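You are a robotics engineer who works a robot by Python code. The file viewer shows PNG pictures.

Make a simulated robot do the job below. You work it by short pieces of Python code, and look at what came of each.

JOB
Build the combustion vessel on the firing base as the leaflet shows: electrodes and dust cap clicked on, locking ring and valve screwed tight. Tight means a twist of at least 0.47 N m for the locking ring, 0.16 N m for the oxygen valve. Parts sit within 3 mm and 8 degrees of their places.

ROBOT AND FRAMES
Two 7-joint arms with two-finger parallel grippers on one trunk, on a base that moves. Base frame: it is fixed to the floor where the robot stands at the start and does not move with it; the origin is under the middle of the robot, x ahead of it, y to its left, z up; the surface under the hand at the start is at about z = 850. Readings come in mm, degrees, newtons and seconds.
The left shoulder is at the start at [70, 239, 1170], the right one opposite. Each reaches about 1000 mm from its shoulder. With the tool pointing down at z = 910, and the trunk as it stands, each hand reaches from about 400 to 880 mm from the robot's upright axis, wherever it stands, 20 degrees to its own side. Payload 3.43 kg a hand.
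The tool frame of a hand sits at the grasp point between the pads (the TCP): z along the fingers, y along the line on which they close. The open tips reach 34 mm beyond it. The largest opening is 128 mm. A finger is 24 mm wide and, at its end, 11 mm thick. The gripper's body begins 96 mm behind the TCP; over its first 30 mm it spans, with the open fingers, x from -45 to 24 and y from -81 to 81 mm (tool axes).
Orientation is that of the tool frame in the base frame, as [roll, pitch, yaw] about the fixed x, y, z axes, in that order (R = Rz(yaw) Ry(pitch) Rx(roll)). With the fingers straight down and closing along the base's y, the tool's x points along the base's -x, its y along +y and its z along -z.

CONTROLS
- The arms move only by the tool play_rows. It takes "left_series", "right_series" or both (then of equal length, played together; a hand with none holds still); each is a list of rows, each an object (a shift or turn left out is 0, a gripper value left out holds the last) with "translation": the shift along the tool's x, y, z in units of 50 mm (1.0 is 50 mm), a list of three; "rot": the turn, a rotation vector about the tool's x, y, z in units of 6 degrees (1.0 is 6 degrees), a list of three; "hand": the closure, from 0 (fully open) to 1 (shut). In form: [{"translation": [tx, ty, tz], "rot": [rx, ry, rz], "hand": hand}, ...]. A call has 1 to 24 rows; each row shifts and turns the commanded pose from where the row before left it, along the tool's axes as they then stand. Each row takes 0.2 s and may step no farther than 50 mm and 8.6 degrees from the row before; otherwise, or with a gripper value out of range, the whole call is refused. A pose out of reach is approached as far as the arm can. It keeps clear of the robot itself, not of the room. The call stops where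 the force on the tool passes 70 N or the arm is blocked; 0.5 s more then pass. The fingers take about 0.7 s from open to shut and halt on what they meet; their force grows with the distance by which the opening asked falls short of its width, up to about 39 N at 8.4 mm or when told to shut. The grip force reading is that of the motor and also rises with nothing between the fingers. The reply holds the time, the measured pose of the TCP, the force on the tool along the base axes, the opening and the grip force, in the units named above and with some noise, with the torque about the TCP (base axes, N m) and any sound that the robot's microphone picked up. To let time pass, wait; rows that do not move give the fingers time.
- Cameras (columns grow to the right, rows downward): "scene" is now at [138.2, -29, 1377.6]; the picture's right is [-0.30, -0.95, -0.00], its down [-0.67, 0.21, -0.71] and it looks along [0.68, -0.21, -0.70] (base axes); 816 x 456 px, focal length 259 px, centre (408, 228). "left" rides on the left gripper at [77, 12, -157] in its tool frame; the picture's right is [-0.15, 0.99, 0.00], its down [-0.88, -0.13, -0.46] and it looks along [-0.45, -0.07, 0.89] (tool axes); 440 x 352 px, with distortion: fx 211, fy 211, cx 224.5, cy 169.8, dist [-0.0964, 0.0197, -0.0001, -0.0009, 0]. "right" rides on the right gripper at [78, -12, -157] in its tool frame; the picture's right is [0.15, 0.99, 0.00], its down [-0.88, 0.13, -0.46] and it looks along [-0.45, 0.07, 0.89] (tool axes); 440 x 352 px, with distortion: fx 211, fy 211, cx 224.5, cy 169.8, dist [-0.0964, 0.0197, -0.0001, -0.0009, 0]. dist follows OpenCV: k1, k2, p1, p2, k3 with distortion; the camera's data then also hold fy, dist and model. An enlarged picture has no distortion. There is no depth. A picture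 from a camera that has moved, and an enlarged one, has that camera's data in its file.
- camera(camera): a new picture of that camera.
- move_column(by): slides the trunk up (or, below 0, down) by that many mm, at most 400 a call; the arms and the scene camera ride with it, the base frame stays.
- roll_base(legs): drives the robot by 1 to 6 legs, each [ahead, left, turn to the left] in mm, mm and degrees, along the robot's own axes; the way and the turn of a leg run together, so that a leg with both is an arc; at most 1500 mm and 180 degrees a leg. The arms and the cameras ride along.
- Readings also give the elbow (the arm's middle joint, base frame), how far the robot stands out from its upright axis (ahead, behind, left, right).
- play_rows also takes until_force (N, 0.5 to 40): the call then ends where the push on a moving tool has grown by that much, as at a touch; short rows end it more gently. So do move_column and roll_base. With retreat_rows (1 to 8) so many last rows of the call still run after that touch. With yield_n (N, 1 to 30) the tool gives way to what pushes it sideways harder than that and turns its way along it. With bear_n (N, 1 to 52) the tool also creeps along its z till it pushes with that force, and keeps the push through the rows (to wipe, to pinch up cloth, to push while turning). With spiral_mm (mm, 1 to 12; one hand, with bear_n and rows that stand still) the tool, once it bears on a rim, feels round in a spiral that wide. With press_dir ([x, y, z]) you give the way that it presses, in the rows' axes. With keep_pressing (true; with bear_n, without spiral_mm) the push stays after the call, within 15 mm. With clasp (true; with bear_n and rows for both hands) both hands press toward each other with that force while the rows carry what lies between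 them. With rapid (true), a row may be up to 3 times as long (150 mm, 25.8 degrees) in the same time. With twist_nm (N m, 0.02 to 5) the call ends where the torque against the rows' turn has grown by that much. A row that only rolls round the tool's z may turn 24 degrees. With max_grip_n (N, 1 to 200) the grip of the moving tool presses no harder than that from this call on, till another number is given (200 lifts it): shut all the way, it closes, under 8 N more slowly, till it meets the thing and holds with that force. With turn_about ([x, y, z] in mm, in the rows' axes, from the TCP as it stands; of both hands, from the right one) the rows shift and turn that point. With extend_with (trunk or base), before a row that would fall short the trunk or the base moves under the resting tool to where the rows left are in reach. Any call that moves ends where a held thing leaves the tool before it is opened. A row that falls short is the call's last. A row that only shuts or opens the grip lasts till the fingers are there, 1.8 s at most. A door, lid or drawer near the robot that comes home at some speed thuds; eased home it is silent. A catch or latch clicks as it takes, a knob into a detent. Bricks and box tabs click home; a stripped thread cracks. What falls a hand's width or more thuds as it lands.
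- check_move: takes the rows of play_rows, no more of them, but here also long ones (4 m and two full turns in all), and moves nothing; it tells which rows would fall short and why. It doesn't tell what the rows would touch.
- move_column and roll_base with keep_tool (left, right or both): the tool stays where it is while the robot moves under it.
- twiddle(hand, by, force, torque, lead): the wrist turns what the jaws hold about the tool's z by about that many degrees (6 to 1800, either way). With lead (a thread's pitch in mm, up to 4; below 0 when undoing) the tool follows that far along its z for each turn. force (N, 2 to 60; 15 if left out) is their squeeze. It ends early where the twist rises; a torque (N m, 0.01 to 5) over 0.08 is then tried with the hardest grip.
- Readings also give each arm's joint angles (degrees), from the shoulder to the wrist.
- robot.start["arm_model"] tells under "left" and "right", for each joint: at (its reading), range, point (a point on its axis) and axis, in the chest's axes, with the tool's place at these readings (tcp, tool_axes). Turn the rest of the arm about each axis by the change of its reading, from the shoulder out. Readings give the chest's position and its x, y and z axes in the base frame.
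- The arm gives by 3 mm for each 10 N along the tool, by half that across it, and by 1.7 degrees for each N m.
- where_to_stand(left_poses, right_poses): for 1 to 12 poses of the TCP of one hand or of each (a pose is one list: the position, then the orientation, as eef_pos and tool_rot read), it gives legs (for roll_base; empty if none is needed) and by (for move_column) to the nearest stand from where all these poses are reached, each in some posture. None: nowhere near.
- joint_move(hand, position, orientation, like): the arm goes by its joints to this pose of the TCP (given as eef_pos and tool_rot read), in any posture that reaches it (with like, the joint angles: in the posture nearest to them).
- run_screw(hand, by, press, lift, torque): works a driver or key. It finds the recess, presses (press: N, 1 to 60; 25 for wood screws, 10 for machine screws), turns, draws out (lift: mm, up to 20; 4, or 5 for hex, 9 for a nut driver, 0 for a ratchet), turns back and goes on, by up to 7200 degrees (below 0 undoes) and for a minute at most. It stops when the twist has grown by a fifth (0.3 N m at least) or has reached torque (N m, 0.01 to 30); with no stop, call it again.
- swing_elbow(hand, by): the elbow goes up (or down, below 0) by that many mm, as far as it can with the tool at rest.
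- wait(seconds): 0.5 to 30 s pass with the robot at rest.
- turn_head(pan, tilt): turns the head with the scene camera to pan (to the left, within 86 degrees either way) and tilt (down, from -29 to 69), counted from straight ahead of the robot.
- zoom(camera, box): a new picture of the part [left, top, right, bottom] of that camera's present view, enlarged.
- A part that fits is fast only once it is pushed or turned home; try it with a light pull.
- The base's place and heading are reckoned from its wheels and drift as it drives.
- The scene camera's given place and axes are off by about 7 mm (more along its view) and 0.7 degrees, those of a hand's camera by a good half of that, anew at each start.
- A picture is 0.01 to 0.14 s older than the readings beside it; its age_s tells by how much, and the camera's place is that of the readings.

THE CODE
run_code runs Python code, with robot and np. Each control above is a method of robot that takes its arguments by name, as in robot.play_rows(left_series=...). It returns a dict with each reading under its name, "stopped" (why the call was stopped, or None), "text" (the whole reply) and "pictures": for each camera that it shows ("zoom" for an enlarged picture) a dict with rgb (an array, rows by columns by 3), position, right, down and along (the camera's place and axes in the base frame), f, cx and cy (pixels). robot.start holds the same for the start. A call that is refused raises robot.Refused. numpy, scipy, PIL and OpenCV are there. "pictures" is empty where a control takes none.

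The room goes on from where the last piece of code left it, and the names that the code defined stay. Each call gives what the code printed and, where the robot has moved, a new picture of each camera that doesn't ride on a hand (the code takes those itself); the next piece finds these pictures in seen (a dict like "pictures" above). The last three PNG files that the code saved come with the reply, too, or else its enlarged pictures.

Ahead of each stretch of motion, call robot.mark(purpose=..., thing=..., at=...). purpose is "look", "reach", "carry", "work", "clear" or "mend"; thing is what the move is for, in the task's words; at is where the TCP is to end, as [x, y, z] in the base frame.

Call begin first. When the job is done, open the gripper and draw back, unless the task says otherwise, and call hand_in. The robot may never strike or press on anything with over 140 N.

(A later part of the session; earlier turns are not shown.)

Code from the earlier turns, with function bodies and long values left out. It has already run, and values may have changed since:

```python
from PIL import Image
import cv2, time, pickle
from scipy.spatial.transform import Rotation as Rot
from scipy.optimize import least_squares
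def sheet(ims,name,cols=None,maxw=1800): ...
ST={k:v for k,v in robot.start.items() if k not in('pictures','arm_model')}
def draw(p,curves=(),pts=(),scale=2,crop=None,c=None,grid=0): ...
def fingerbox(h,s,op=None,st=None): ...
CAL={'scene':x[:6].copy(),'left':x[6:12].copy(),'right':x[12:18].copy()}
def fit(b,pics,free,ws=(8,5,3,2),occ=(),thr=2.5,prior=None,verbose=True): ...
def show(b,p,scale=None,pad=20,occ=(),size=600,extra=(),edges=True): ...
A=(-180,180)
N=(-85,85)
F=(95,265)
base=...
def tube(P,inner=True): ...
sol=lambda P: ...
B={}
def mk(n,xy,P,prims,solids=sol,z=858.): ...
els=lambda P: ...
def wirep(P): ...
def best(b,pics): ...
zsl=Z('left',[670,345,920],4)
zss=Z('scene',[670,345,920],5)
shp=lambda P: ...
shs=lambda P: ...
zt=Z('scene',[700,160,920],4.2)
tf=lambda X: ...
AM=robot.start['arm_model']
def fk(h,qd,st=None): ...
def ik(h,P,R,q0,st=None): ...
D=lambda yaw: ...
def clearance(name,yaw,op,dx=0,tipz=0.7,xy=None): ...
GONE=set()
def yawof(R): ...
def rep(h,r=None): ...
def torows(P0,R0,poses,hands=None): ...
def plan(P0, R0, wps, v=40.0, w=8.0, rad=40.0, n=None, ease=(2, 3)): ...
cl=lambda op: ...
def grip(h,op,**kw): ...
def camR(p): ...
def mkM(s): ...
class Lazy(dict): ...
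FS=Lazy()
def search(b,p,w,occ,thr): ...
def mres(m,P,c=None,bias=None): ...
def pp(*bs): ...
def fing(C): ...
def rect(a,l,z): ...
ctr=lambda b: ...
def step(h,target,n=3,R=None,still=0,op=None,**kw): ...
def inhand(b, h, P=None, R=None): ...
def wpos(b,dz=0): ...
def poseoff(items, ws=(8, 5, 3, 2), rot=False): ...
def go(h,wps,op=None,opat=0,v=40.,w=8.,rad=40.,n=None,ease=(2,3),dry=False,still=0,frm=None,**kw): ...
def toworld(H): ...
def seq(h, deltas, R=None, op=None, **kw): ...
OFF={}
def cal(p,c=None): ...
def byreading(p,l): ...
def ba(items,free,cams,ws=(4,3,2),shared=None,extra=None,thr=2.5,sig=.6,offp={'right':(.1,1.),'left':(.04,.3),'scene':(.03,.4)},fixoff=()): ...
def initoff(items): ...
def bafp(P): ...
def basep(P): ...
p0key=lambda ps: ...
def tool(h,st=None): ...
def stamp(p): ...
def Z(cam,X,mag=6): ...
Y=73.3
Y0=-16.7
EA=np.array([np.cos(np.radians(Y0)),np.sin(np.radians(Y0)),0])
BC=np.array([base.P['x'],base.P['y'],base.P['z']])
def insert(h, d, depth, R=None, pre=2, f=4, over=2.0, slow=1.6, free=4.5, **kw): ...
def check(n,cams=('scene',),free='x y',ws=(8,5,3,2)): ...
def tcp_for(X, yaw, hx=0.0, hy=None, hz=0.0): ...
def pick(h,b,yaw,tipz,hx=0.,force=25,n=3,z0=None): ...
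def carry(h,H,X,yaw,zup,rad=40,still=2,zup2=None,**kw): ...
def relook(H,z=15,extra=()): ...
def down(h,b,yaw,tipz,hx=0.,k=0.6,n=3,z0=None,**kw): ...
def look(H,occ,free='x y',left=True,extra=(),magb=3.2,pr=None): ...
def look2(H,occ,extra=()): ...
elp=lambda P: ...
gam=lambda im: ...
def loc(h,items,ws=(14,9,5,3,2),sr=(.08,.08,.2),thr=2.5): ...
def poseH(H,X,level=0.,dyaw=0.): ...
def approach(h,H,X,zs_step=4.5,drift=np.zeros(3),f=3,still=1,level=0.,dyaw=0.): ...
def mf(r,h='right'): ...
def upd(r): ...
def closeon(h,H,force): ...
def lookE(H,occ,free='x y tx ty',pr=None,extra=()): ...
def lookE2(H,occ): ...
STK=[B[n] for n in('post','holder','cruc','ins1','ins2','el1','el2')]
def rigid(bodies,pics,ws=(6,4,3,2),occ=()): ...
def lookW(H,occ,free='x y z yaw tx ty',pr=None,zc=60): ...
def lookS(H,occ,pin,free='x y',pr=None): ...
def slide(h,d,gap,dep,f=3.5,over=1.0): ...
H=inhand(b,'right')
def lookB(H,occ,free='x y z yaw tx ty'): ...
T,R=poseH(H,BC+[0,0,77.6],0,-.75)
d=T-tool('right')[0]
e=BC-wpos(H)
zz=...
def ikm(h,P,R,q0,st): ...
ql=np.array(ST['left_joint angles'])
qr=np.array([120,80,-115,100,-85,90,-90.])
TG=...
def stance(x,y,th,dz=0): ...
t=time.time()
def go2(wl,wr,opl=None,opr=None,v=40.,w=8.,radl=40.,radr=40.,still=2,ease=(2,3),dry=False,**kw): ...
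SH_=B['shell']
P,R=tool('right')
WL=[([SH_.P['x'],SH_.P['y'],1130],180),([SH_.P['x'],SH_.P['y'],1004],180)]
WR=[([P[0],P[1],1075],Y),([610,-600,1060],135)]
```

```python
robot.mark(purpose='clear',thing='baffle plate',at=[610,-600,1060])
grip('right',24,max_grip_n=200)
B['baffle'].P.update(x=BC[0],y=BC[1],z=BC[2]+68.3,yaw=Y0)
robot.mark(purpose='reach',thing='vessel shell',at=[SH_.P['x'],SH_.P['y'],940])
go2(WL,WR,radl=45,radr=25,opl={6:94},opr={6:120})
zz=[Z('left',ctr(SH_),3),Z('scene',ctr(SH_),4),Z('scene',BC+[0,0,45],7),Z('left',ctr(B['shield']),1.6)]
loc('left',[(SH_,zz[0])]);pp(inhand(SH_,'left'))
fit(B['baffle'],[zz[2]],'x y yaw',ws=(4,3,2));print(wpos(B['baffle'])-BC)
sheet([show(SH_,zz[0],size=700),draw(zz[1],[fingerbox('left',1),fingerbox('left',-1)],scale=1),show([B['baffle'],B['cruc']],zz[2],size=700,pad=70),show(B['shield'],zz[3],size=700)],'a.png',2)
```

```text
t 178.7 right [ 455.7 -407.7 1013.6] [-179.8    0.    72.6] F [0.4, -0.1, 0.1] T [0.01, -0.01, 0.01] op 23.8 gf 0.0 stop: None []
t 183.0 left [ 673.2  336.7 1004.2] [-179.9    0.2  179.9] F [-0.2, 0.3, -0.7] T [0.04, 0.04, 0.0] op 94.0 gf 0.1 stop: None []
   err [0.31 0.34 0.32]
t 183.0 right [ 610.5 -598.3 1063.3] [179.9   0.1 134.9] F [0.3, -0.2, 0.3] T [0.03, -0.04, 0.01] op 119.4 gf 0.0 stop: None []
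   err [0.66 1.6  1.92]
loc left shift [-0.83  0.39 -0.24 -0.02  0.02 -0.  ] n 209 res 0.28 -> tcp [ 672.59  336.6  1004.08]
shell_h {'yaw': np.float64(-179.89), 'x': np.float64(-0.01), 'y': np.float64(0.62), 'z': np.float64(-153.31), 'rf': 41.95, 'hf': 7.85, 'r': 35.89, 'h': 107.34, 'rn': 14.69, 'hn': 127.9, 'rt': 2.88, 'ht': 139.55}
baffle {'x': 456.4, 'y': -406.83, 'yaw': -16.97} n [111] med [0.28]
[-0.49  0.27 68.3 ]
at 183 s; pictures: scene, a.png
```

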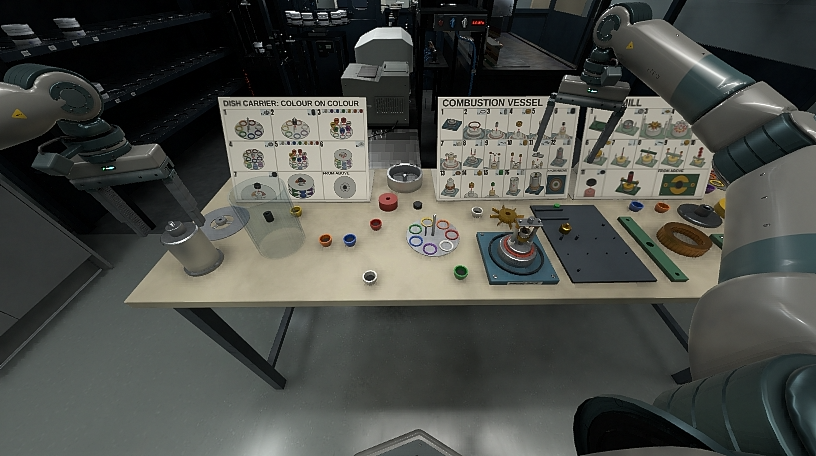

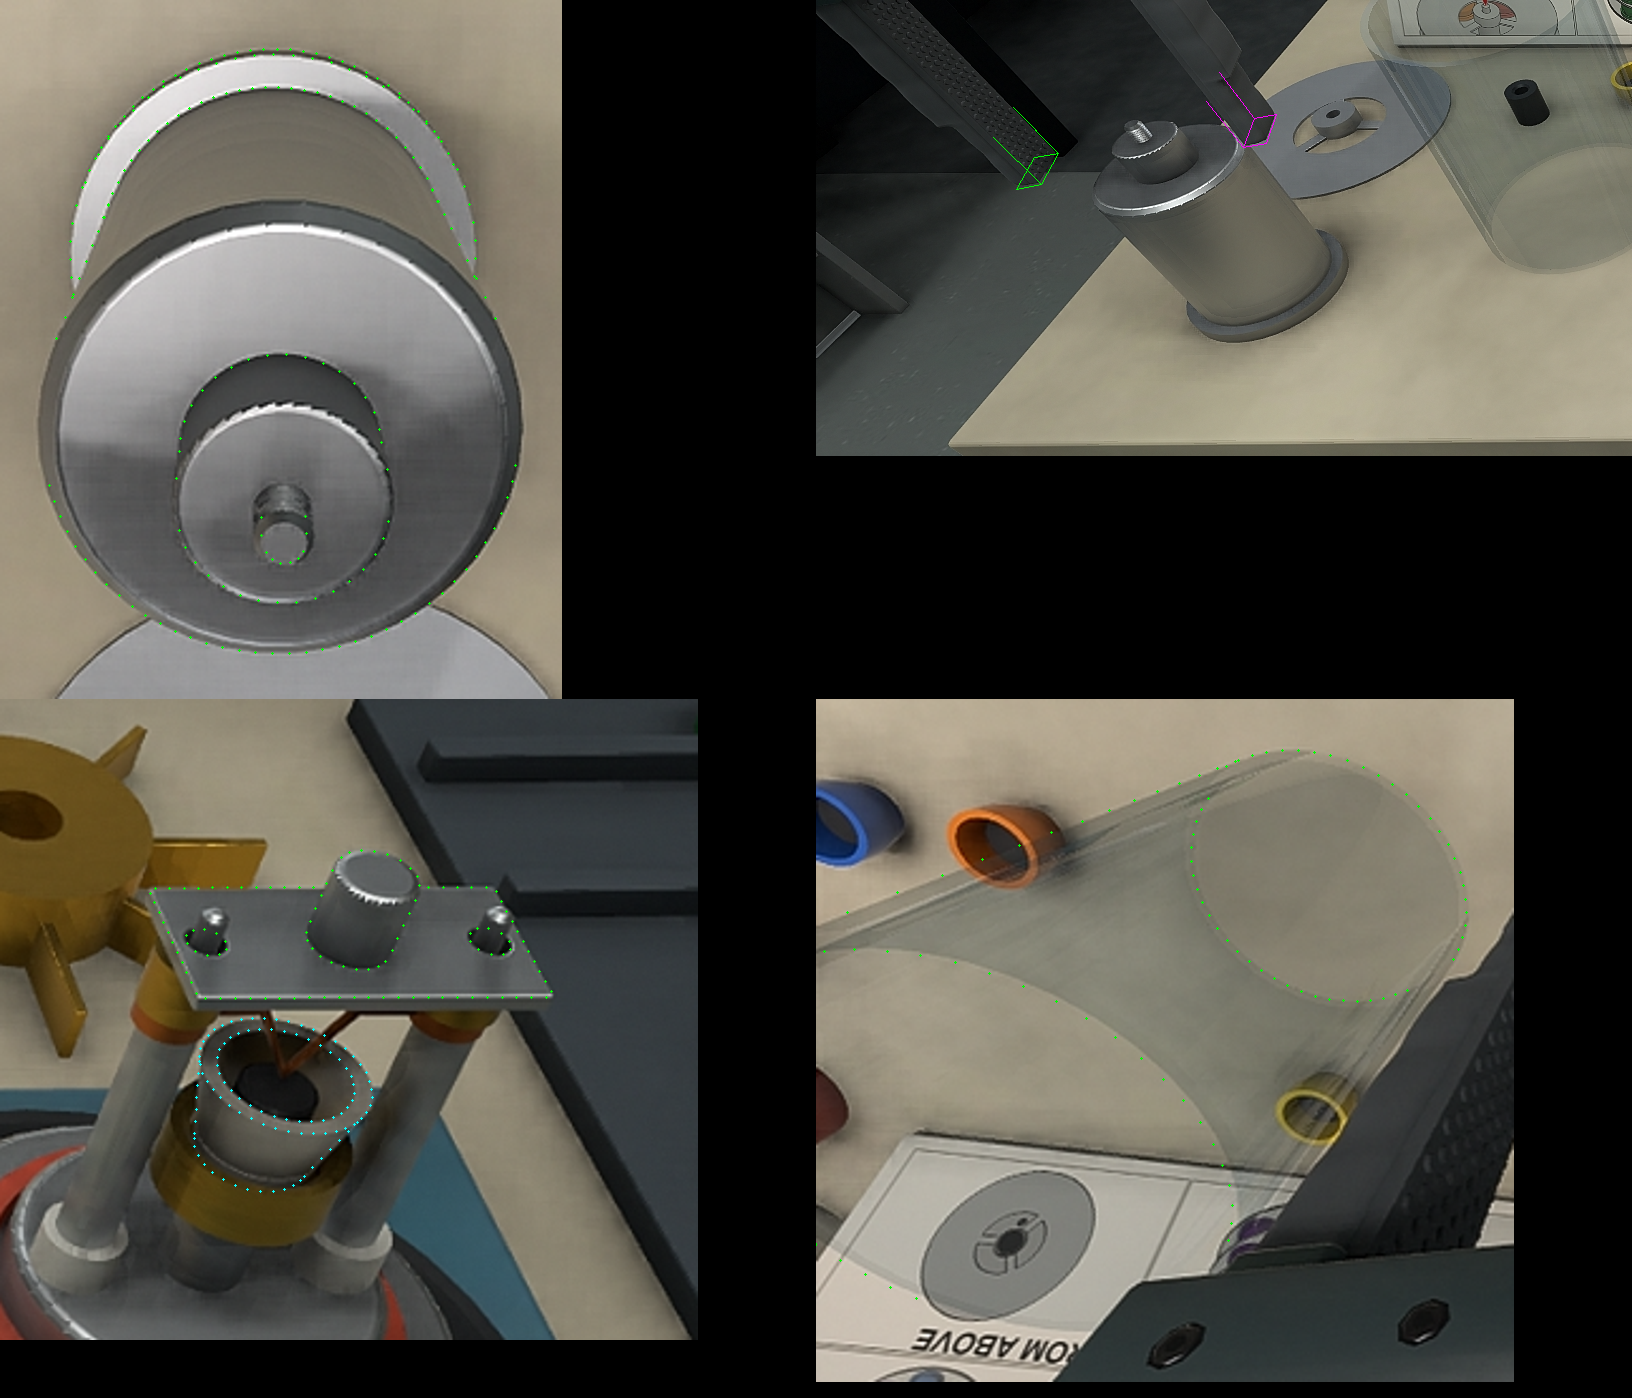

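```python
SH_.prims=lambda P:[('c',P['rf'],0,*N),('c',P['rf'],P['hf'],*A),('c',P['r'],P['hf'],*N),('s',P['r'],P['hf'],P['r'],P['h']-3),('c',P['r'],P['h']-P['ch'],*A),('c',P['rn'],P['h'],*N),('s',P['rn'],P['h'],P['rn'],P['hn']-1),('c',P['rn'],P['hn']-.7,*F),('s',P['rt'],P['hn'],P['rt'],P['ht']-1.5),('c',P['rt'],P['hn'],*N),('c',P['rt'],P['ht']-1.,*F)]
SH_.P.update(ch=2.5,rn=15,rt=3.9,h=108,hn=128,ht=140)
ps=[zz[0],Z('left',wpos(SH_,125),6),zz[1],zss,zsl]
fit(SH_,ps,'x y z rf hf r h ch rn hn rt ht',ws=(4,3,2))
fit(B['shield'],[zz[3],zt,Z('scene',ctr(B['shield']),4)],'x y z r ri h',ws=(6,4,3,2),thr=1.2)
sheet([show(SH_,p,size=600) for p in ps[:4]]+[show(B['shield'],zz[3])],'a.png',3)
```

```text
shell {'x': 672.96, 'y': 335.85, 'z': 850.68, 'rf': 41.83, 'hf': 7.88, 'r': 35.78, 'h': 107.85, 'ch': 2.9, 'rn': 14.88, 'hn': 127.89, 'rt': 3.77, 'ht': 138.92} n [236, 139, 204, 248, 178] med [0.18, 0.24, 0.27, 0.33, 0.3]
shield {'x': 689.94, 'y': 154.92, 'z': 850.28, 'r': 59.83, 'ri': 55.83, 'h': 169.86} n [90, 240, 231] med [0.29, 0.24, 0.23]
at 183 s; pictures: a.png
```

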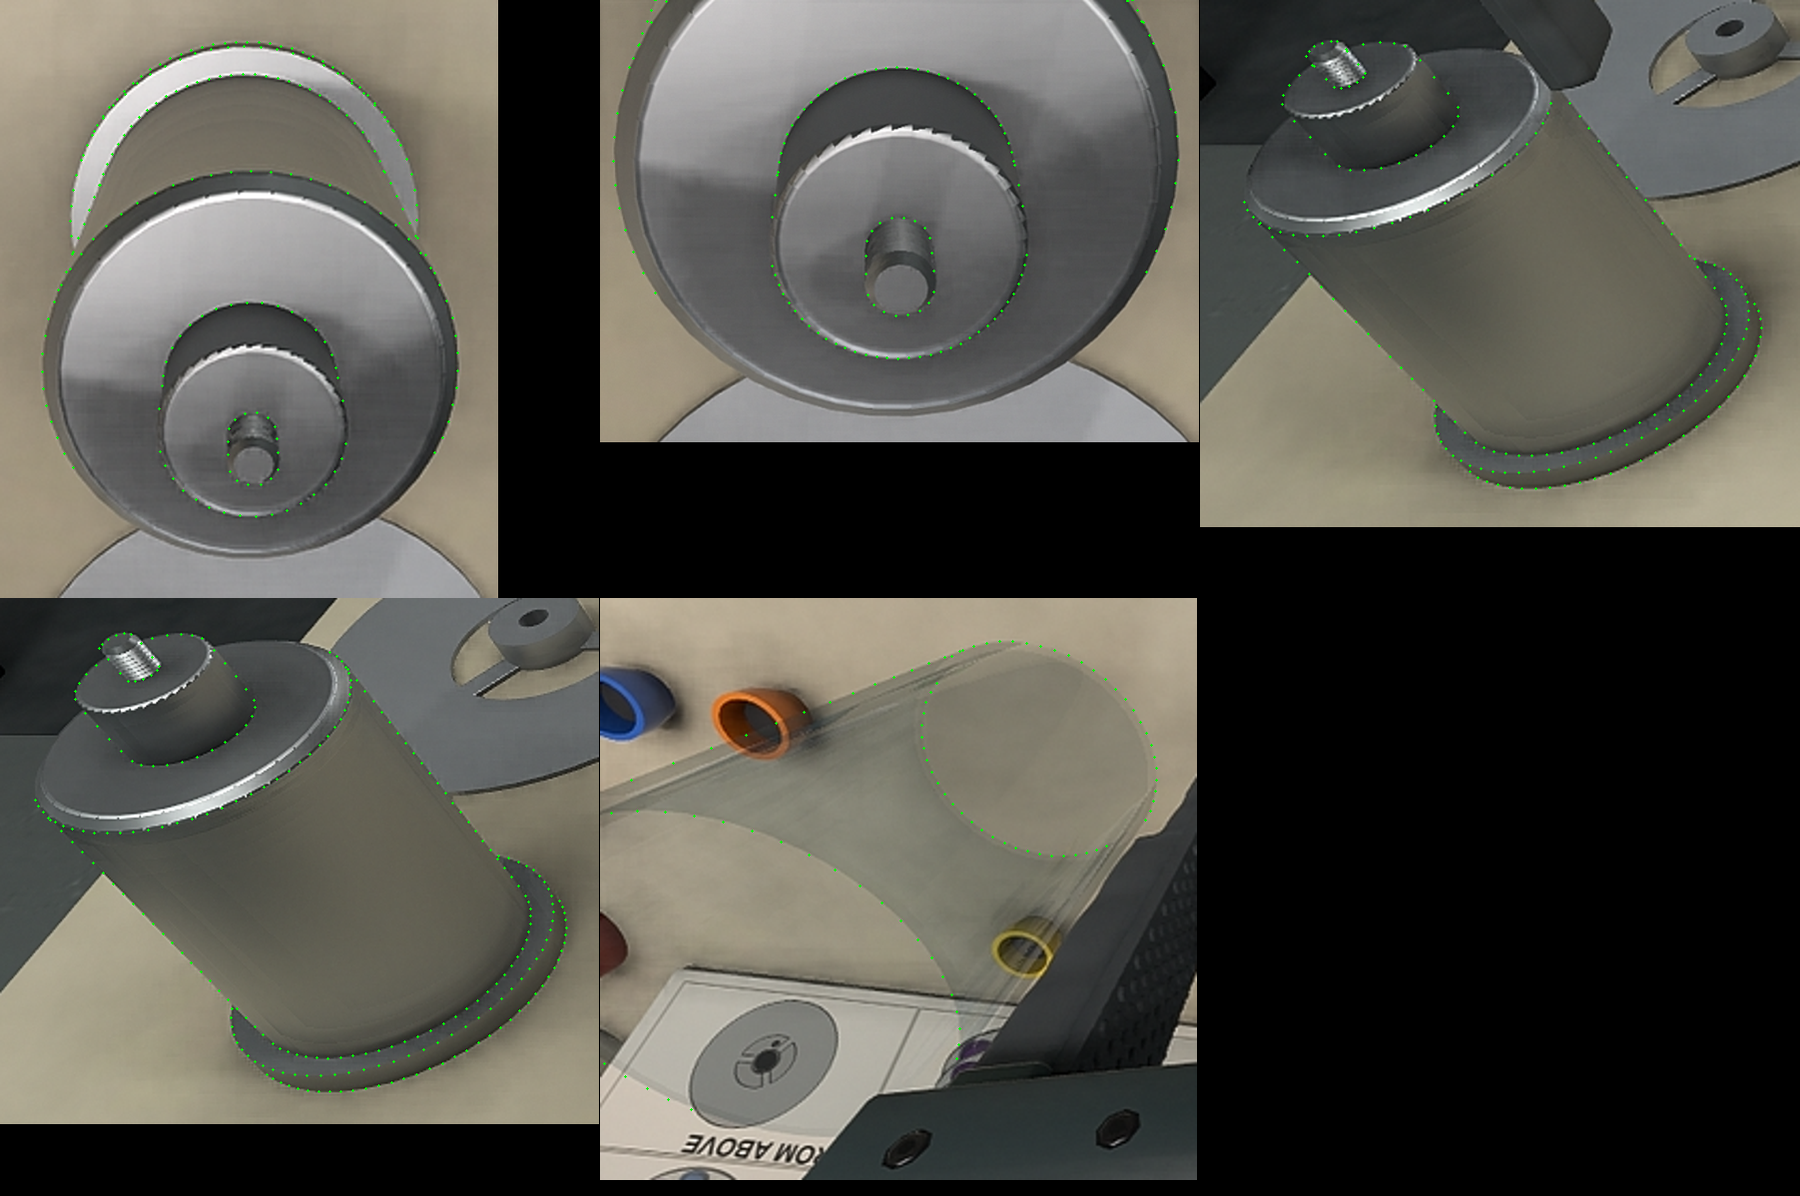

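```python
x,y=SH_.P['x'],SH_.P['y']
r=go('left',[([x,y,940],180)],v=20,still=1)
grip('left',0,max_grip_n=200);GONE.add('shell')
zz=[Z('left',ctr(SH_),2.2),Z('scene',ctr(SH_),4),Z('left',ctr(B['shield']),1.6)]
HS=inhand(SH_,'left');fit(HS,zz[:1],'x y z tx ty',ws=(10,6,4,3,2));pp(toworld(HS))
P,R=tool('left')
WPS=[([P[0],P[1],1075],180),([565,170,1125],172),([531,-149,1128],160)]
go('left',WPS,rad=[60,80],v=36,ease=(4,4),dry=True)
sheet([show(HS,zz[0],size=700),show(HS,zz[1],size=700)],'a.png',2)
```

```text
t 184.6 left [671.8 336.4 939.7] [-179.9    0.2  179.9] F [0.1, 0.2, -0.1] T [0.03, 0.01, -0.03] op 94.0 gf 0.0 stop: None []
   at [672.15 336.   939.76] err [-0.81  0.15 -0.24] rot [-0.03 -0.17 -0.14] rows 7
t 185.8 left [671.9 336.3 939.7] [-180.     0.2  179.8] F [0.6, -3.0, -0.2] T [0.07, -0.08, -0.1] op 71.8 gf 39.1 stop: None []
shell_h {'x': -0.38, 'y': -0.07, 'z': -89.73, 'tx': -0.06, 'ty': -0.08} n [209] med [0.16]
shell {'tx': np.float64(0.1), 'ty': np.float64(-0.04), 'yaw': np.float64(0.0), 'x': np.float64(672.52), 'y': np.float64(337.18), 'z': np.float64(850.87), 'rf': 41.83, 'hf': 7.88, 'r': 35.78, 'h': 107.85, 'rn': 14.88, 'hn': 127.89, 'rt': 3.77, 'ht': 138.92, 'ch': 2.9}
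22 rows every row is in reach
at 186 s; pictures: scene, a.png
```

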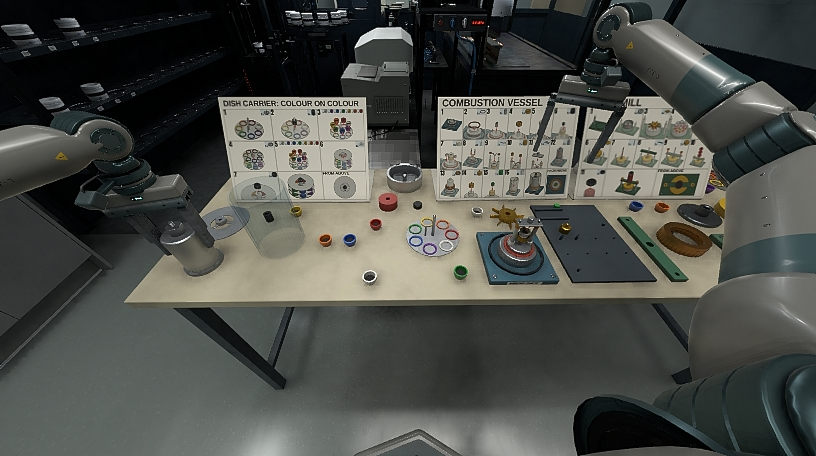

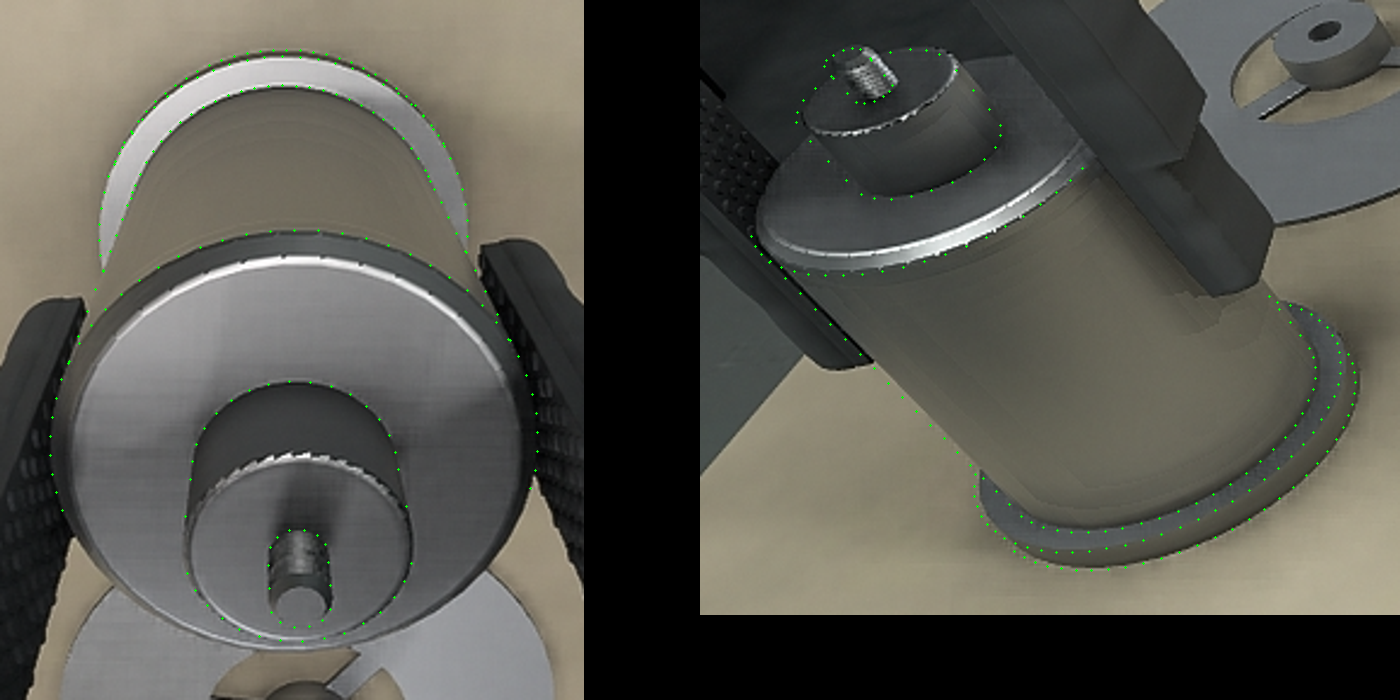

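```python
import inspect
names=[n for n,v in globals().items() if callable(v) and getattr(v,'__module__',None) in (None,'__main__','builtins') and hasattr(v,'__code__')]
print({k:{a:round(float(b),2) for a,b in v.P.items()} for k,v in B.items()})
print(GONE)
print('base',base.P); print('STK',[b.name for b in STK]); print('HS',HS.P,HS.prims,HS.solids); print(base.prims, base.solids)
print({k:v for k,v in ST.items() if k not in('text','pictures')})
ps=robot.camera(camera='scene')['pictures']['scene'];pl=robot.camera(camera='left')['pictures']['left'];pr=robot.camera(camera='right')['pictures']['right']
sheet([Image.fromarray(ps['rgb']).resize((1632,912))],'a.png');sheet([pl,pr],'b.png')
```

```text
{'seal': {'tx': 0.0, 'ty': 0.0, 'yaw': 0.0, 'x': 388.48, 'y': -638.8, 'z': 856.62, 'r': 34.21, 'ri': 30.23, 'h': 3.9}, 'post': {'tx': 0.0, 'ty': 0.0, 'yaw': 0.0, 'x': 456.96, 'y': -406.86, 'z': 906.04, 'r': 5.99, 'h': 19.88, 'r2': 2.9, 'h2': 24.94}, 'holder': {'tx': 0.0, 'ty': 0.0, 'yaw': 0.0, 'x': 456.37, 'y': -406.78, 'z': 925.47, 'r': 13.45, 'h': 10.81, 'ri': 11.65, 'rh': 3.4, 'hf': 5.85}, 'cruc': {'tx': 0.38, 'ty': 0.16, 'yaw': 0.0, 'x': 457.02, 'y': -407.13, 'z': 931.26, 'r': 12.52, 'ri': 9.95, 'r0': 8.34, 'h': 16.97}, 'pellet': {'tx': 0.0, 'ty': 0.0, 'yaw': 0.0, 'x': 458.08, 'y': -407.67, 'z': 934.74, 'r': 6.0, 'h': 9.07}, 'ins1': {'tx': 0.0, 'ty': 0.0, 'yaw': 0.0, 'x': 462.74, 'y': -387.06, 'z': 906.33, 'r': 6.51, 'h': 7.76, 'ri': 3.36}, 'ins2': {'tx': 0.0, 'ty': 0.0, 'yaw': 0.0, 'x': 450.85, 'y': -427.21, 'z': 906.04, 'r': 6.53, 'h': 7.81, 'ri': 3.36}, 'sl1': {'tx': 0.0, 'ty': 0.0, 'yaw': 0.3, 'x': 463.05, 'y': -386.52, 'z': 964.51, 'r': 6.02, 'h': 9.86, 'ri': 3.45}, 'sl2': {'tx': 0.0, 'ty': 0.0, 'yaw': 0.3, 'x': 450.88, 'y': -426.73, 'z': 964.27, 'r': 6.02, 'h': 9.86,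 'ri': 3.45}, 'el1': {'tx': 0.0, 'ty': 0.0, 'yaw': 0.0, 'x': 462.92, 'y': -386.98, 'z': 914.04, 'r': 4.32, 'h': 45.39, 'r2': 1.93, 'h2': 67.48, 'rs': 4.37}, 'el2': {'tx': 0.0, 'ty': 0.0, 'yaw': 0.0, 'x': 450.85, 'y': -427.21, 'z': 914.04, 'r': 4.4, 'h': 45.43, 'r2': 1.94, 'h2': 67.53, 'rs': 4.42}, 'valve': {'tx': 0.0, 'ty': 0.0, 'yaw': 0.3, 'x': 494.35, 'y': -592.58, 'z': 856.62, 'r': 13.37, 'h': 17.63, 'r2': 3.41, 'h2': 25.35}, 'cap': {'tx': 0.0, 'ty': 0.0, 'yaw': 0.3, 'x': 583.48, 'y': -639.21, 'z': 856.62, 'r': 8.04, 'h': 13.04}, 'wire': {'tx': 0.0, 'ty': 0.0, 'yaw': -16.67, 'x': 457.41, 'y': -406.78, 'z': 960.22, 'r': 5.46, 'h': 4.12, 'sp': 21.01}, 'shell': {'tx': 0.0, 'ty': 0.0, 'yaw': 0.0, 'x': 672.96, 'y': 335.85, 'z': 850.68, 'rf': 41.83, 'hf': 7.88, 'r': 35.78, 'h': 107.85, 'rn': 14.88, 'hn': 127.89, 'rt': 3.77, 'ht': 138.92, 'ch': 2.9}, 'shield': {'tx': 0.0, 'ty': 0.0, 'yaw': 0.0, 'x': 689.94, 'y': 154.92, 'z': 850.28, 'r': 59.83, 'ri': 55.83, 'h': 169.86}, 'lock': {'tx': 0.0, 'ty': 0.0, 'yaw': 0.0, 'x': 370.33, 'y': -870.45, 'z': 848.44, 'r': 51.77, 'rt': 50.35, 'ri': 36.66, 'h': 29.5}, 'baffle': {'tx': 0.0, 'ty': 0.0, 'yaw': -16.97, 'x': 456.4, 'y': -406.83, 'z': 974.34, 'a': 11.84, 'l': 25.85, 'h': 2.38, 'r': 28.0, 'rh': 2.87, 'sp': 20.94, 'rk': 5.89, 'hk': 15.6}}
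{'holder', 'ins2', 'post', 'pellet', 'el2', 'wire', 'sl1', 'baffle', 'shell', 'sl2', 'cruc', 'ins1', 'el1', 'seal'}
base {'tx': 0.0, 'ty': 0.0, 'yaw': -16.68339669121672, 'x': 456.88730274397767, 'y': -407.0964473224292, 'z': 906.0442508100859, 'rb': 28.626519326966395, 'hb': 12.151437727454208, 'rs': 44.33138698755491, 'hp': 38.49490224126316, 'ro': 66.23333691728963, 'ri': 60.345891982449125, 'hr': 5.467590446017355, 'pl': 14.814005980309572, 'pr': 1.8828262563894962, 'cl': 12.203547112886913, 'cr': 2.95503146173952, 'sp': 21.008589492027056, 'ch': 1.0, 'w': 80.0, 'rbt': 26.811513946644737, 'rst': 41.946651260608256, 'rit': 61.0733151071584}
STK ['post', 'holder', 'cruc', 'ins1', 'ins2', 'el1', 'el2', 'wire', 'sl1', 'sl2']
HS {'tx': -0.06070538658069587, 'ty': -0.08009291089359984, 'yaw': np.float64(-179.75998583730154), 'x': -0.3815224505700874, 'y': -0.07082782350590841, 'z': -89.72577240335342, 'rf': 41.83339229222794, 'hf': 7.875987332173176, 'r': 35.77652565426726, 'h': 107.85128644661185, 'rn': 14.878153878393373, 'hn': 127.89038443085917, 'rt': 3.7684491719153876, 'ht': 138.92476346881207, 'ch': 2.9035264054291687} <function <lambda> at 0x7f327bf13420> <function <lambda> at 0x7f327be9e480>
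<function basep at 0x7f327be7e020> <function <lambda> at 0x7f327be7eb60>
{'stopped': None, 'time_s': 185.8, 'left_eef_pos': [671.9, 336.3, 939.7], 'left_tool_rot': [-180.0, 0.2, 179.8], 'left_wrist_force': [0.6, -3.0, -0.2], 'left_torque': [0.07, -0.08, -0.1], 'left_opening': 71.8, 'left_gripper_force': 39.1, 'left_joint angles': [94.8, 46.4, -95.9, 86.4, -86.7, 87.5, -140.6], 'left_elbow': [387.9, 527.6, 1191.4], 'right_eef_pos': [610.4, -598.6, 1063.2], 'right_tool_rot': [179.8, 0.1, 134.9], 'right_wrist_force': [0.4, 0.3, 0.9], 'right_torque': [0.02, -0.01, 0.03], 'right_opening': 119.4, 'right_gripper_force': 0.0, 'right_joint angles': [92.9, 63.9, -71.9, 72.7, -95.2, 109.7, -126.9], 'right_elbow': [288.0, -609.0, 1187.4], 'trunk travel left (down, up)': [-648.0, 292.0], 'robot x, y, heading': [1.3, 0.6, 0.3], 'stands out': [727.0, 299.0, 603.0, 685.0], 'chest position': [4.6, -0.7, 1166.9], 'chest axes': [[1.0, 0.0, -0.004], [0.0, 1.0, 0.0009], [0.004, -0.0009, 1.0]], 'head pan, tilt': [-17.4, 44.4], "right joints allow a turn about the tool's z of": [300.0, -40.0], 'left_mean force': [-0.82, -0.96, -0.1], 'right_mean force': [0.03, 0.14, 0.04], 'stopped in row 8 (right hand)': "the force on the tool changed by as much as was asked; the commanded pose now lies on the row's line, as far along as the tool got", 'stopped in row 9 (right hand)': "the force on the tool changed by as much as was asked; the commanded pose now lies on the row's line, as far along as the tool got", 'stopped in row 7 (right hand)': "the force on the tool changed by as much as was asked; the commanded pose now lies on the row's line, as far along as the tool got", "left joints allow a turn about the tool's z of": [30.0, -310.0]}
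at 186 s; pictures: a.png, b.png
```

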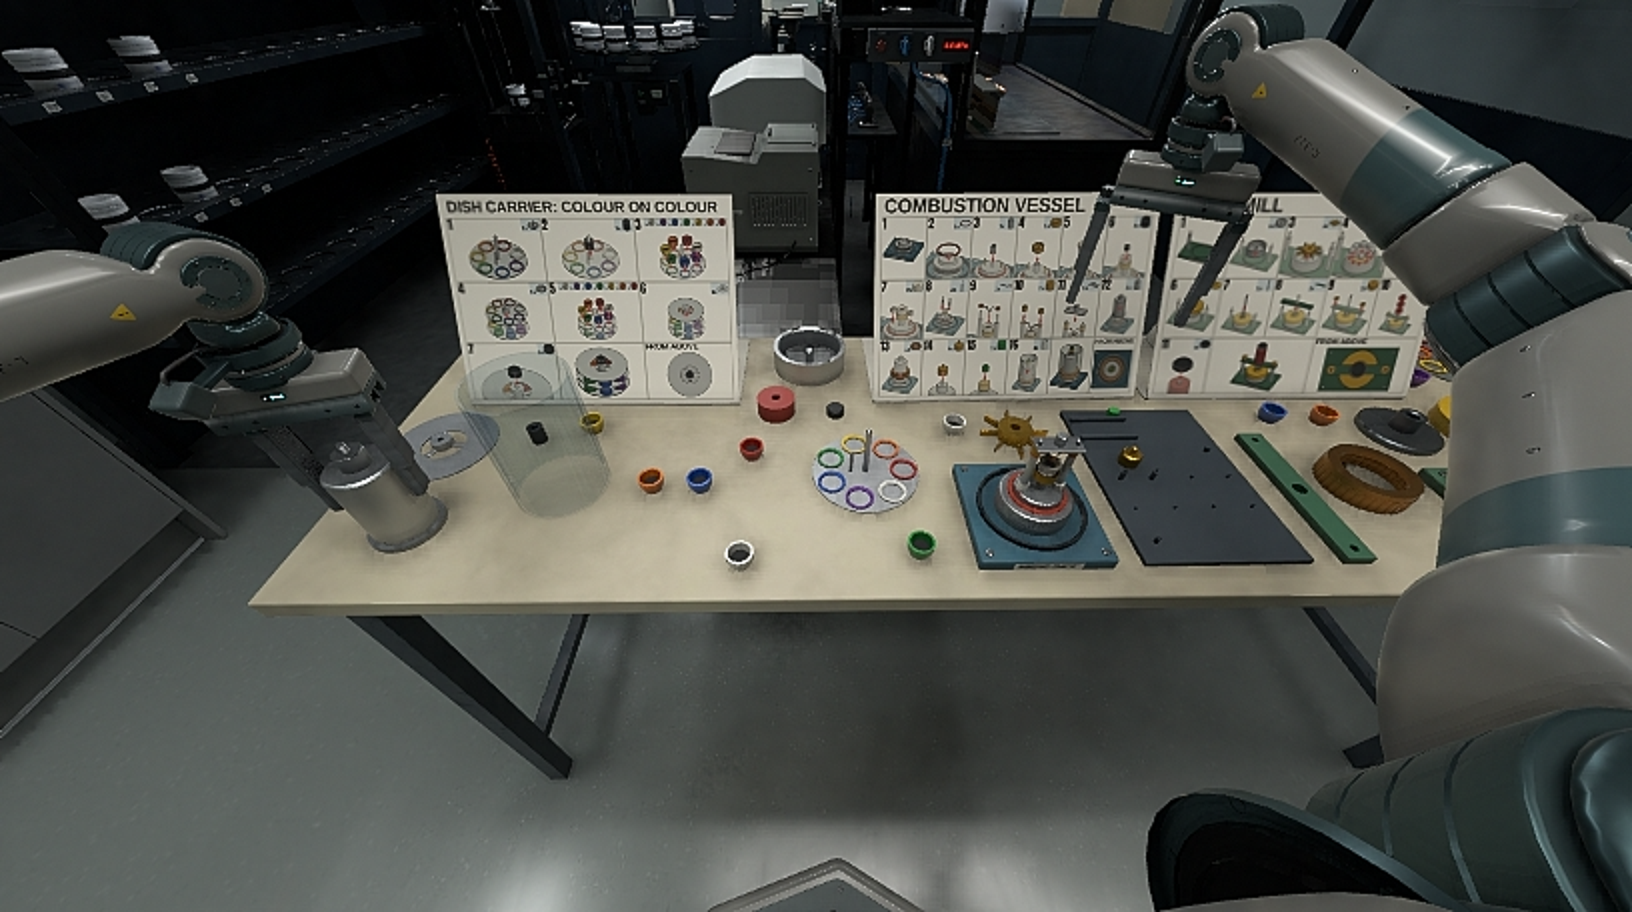

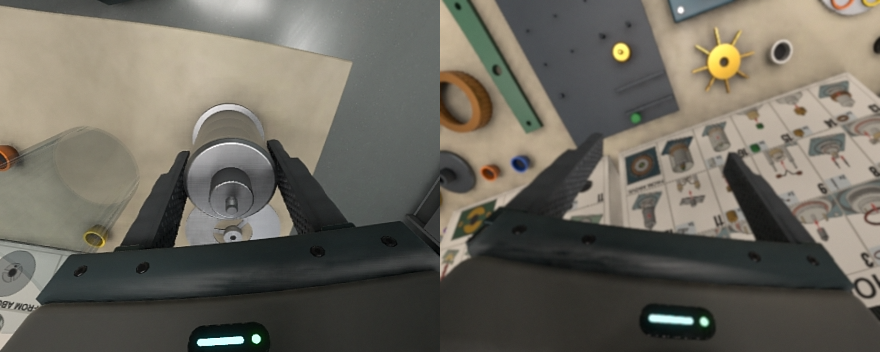

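```python
z1=robot.zoom(camera='scene',box=[432,160,506,204])['pictures']['zoom'];z2=robot.zoom(camera='scene',box=[500,160,574,204])['pictures']['zoom'];z3=robot.zoom(camera='scene',box=[520,132,594,176])['pictures']['zoom']
print(z1['rgb'].shape)
sheet([z1,z2,z3],'a.png',cols=2)
```

```text
(456, 816, 3)
at 186 s; pictures: a.png
```

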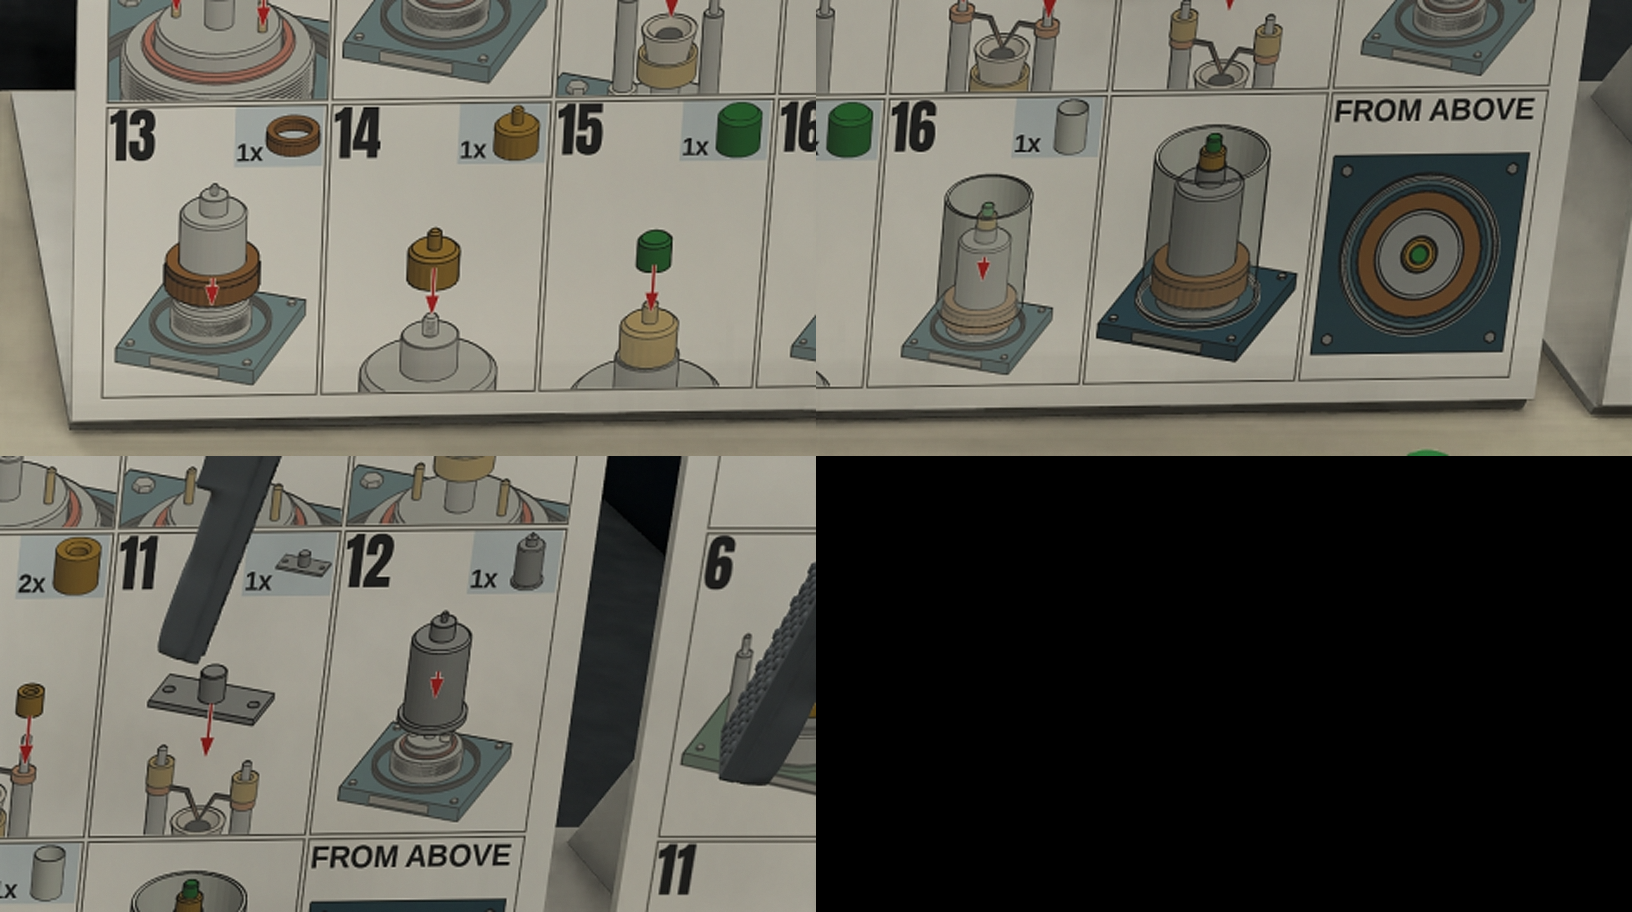

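```python
robot.mark(purpose='carry',thing='vessel shell',at=[457,-407,984])
r=go('left',WPS,rad=[60,80],v=36,ease=(4,4))
print(r['stopped'],r.get('heard'),ST['left_opening'],ST['left_wrist_force'])
P=tool('left')[0];o=np.array(ST['robot x, y, heading']);print(P,o)
if not r['stopped'] and ST['left_opening']>65:
    th=np.radians(-22.0);V=np.array([[np.sin(th)/th,-(1-np.cos(th))/th],[(1-np.cos(th))/th,np.sin(th)/th]])
    Rz=np.array([[np.cos(th),-np.sin(th)],[np.sin(th),np.cos(th)]]);d=BC[:2]-o[:2]-Rz@(P[:2]-o[:2]);print('shift',d)
    leg=np.linalg.solve(V,d);print(leg)
    if np.linalg.norm(d-[19,-70])<15:
        r=upd(robot.roll_base(legs=[[float(leg[0]),float(leg[1]),-22.0]]));print(r['text'])
```

```text
t 191.2 left [ 536.8 -149.8 1127.3] [179.8  -0.1 160.3] F [0.1, -1.1, -14.8] T [0.03, 0.01, 0.04] op 71.8 gf 39.1 stop: None []
   at [ 535.85 -150.53 1127.2 ] err [ 4.85 -1.53 -0.8 ] rot [0.18 0.08 0.32] rows 22
None None 71.8 [0.1, -1.1, -14.8]
[ 535.85 -150.53 1127.2 ] [1.3 0.6 0.3]
shift [ 16.58 -67.33]
[ 29.3  -63.32]
time_s: 193.2
left_eef_pos: [457.3, -405.2, 1126.9]
left_tool_rot: [179.7, -0.3, 138.8]
left_wrist_force: [1.3, 0.2, -14.5]
left_torque: [0.02, -0.01, 0.02]
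left_opening: 71.8
left_gripper_force: 38.8
left_joint angles: [111.2, -3.3, -86.8, 79.7, -69.7, 95.4, -115.1]
left_elbow: [521.5, -70.1, 1323.6]
right_eef_pos: [364.9, -851.7, 1060.2]
right_tool_rot: [179.7, 0.0, 113.4]
right_wrist_force: [0.2, -0.7, -0.8]
right_torque: [-0.04, -0.01, -0.02]
right_opening: 119.4
right_gripper_force: 0.1
right_joint angles: [92.8, 63.9, -71.9, 73.0, -95.1, 109.7, -126.6]
right_elbow: [60.4, -739.4, 1188.0]
trunk travel left (down, up): [-649.0, 291.0]
robot x, y, heading: [14.2, -66.0, -21.6]
stands out: [675.0, 299.0, 299.0, 688.0]
chest position: [18.5, -73.8, 1169.1]
chest axes: [[0.93, -0.3676, -0.0054], [0.3676, 0.93, 0.0038], [0.0037, -0.0055, 1.0]]
head pan, tilt: [-17.4, 44.4]
at 193 s; pictures: scene
```

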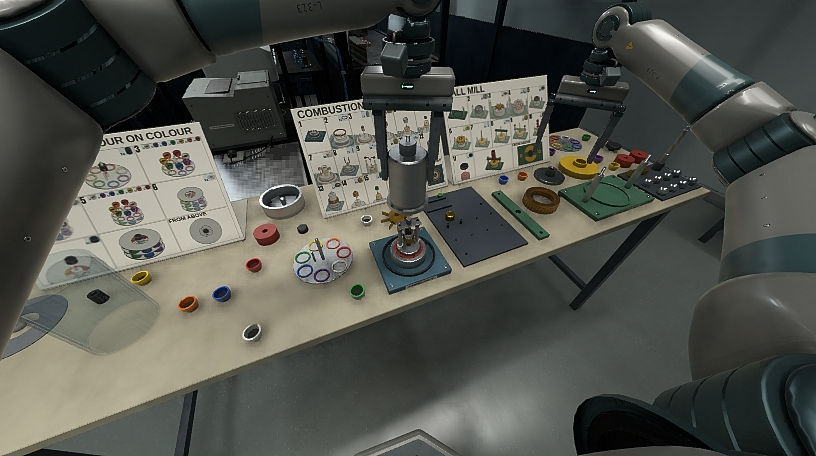

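```python
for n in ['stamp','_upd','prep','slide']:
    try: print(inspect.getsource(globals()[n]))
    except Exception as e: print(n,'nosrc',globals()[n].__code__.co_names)
print(CAL,{k:v for k,v in list(OFF.items())[-4:]},len(OFF))
zs=Z('scene',BC+[0,0,0],mag=4);zs2=Z('scene',BC+[0,0,120],mag=4);zl=Z('left',BC+[0,0,-10],mag=2);zr=Z('right',ctr(B['lock']),mag=3)
sheet([show([base,B['baffle']],zs,size=700),show([HS],zs2,size=700,occ=[HS]),show([base],zl,size=700,occ=[HS]),show([B['lock']],zr,size=700)],'a.png',cols=2)
sheet([FS['left'],FS['right']],'b.png')
```

```text
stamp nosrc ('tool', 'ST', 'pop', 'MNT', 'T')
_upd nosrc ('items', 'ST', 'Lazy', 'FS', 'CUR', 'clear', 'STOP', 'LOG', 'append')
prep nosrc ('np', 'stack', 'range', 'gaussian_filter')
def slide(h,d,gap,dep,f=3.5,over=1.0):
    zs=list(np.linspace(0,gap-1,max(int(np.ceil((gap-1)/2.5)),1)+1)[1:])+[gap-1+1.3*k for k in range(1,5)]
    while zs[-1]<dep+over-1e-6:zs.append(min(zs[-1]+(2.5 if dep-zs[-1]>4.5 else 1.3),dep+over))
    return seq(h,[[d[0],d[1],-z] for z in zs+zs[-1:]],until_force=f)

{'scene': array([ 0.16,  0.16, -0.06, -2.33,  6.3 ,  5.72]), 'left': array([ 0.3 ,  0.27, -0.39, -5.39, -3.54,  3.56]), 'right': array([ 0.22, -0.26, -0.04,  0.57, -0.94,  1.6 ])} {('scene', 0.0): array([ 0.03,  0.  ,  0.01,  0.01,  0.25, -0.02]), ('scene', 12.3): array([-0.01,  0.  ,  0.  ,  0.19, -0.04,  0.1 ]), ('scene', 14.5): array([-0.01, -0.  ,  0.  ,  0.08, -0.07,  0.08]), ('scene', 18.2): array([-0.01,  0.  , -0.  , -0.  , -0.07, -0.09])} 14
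at 193 s; pictures: a.png, b.png
```

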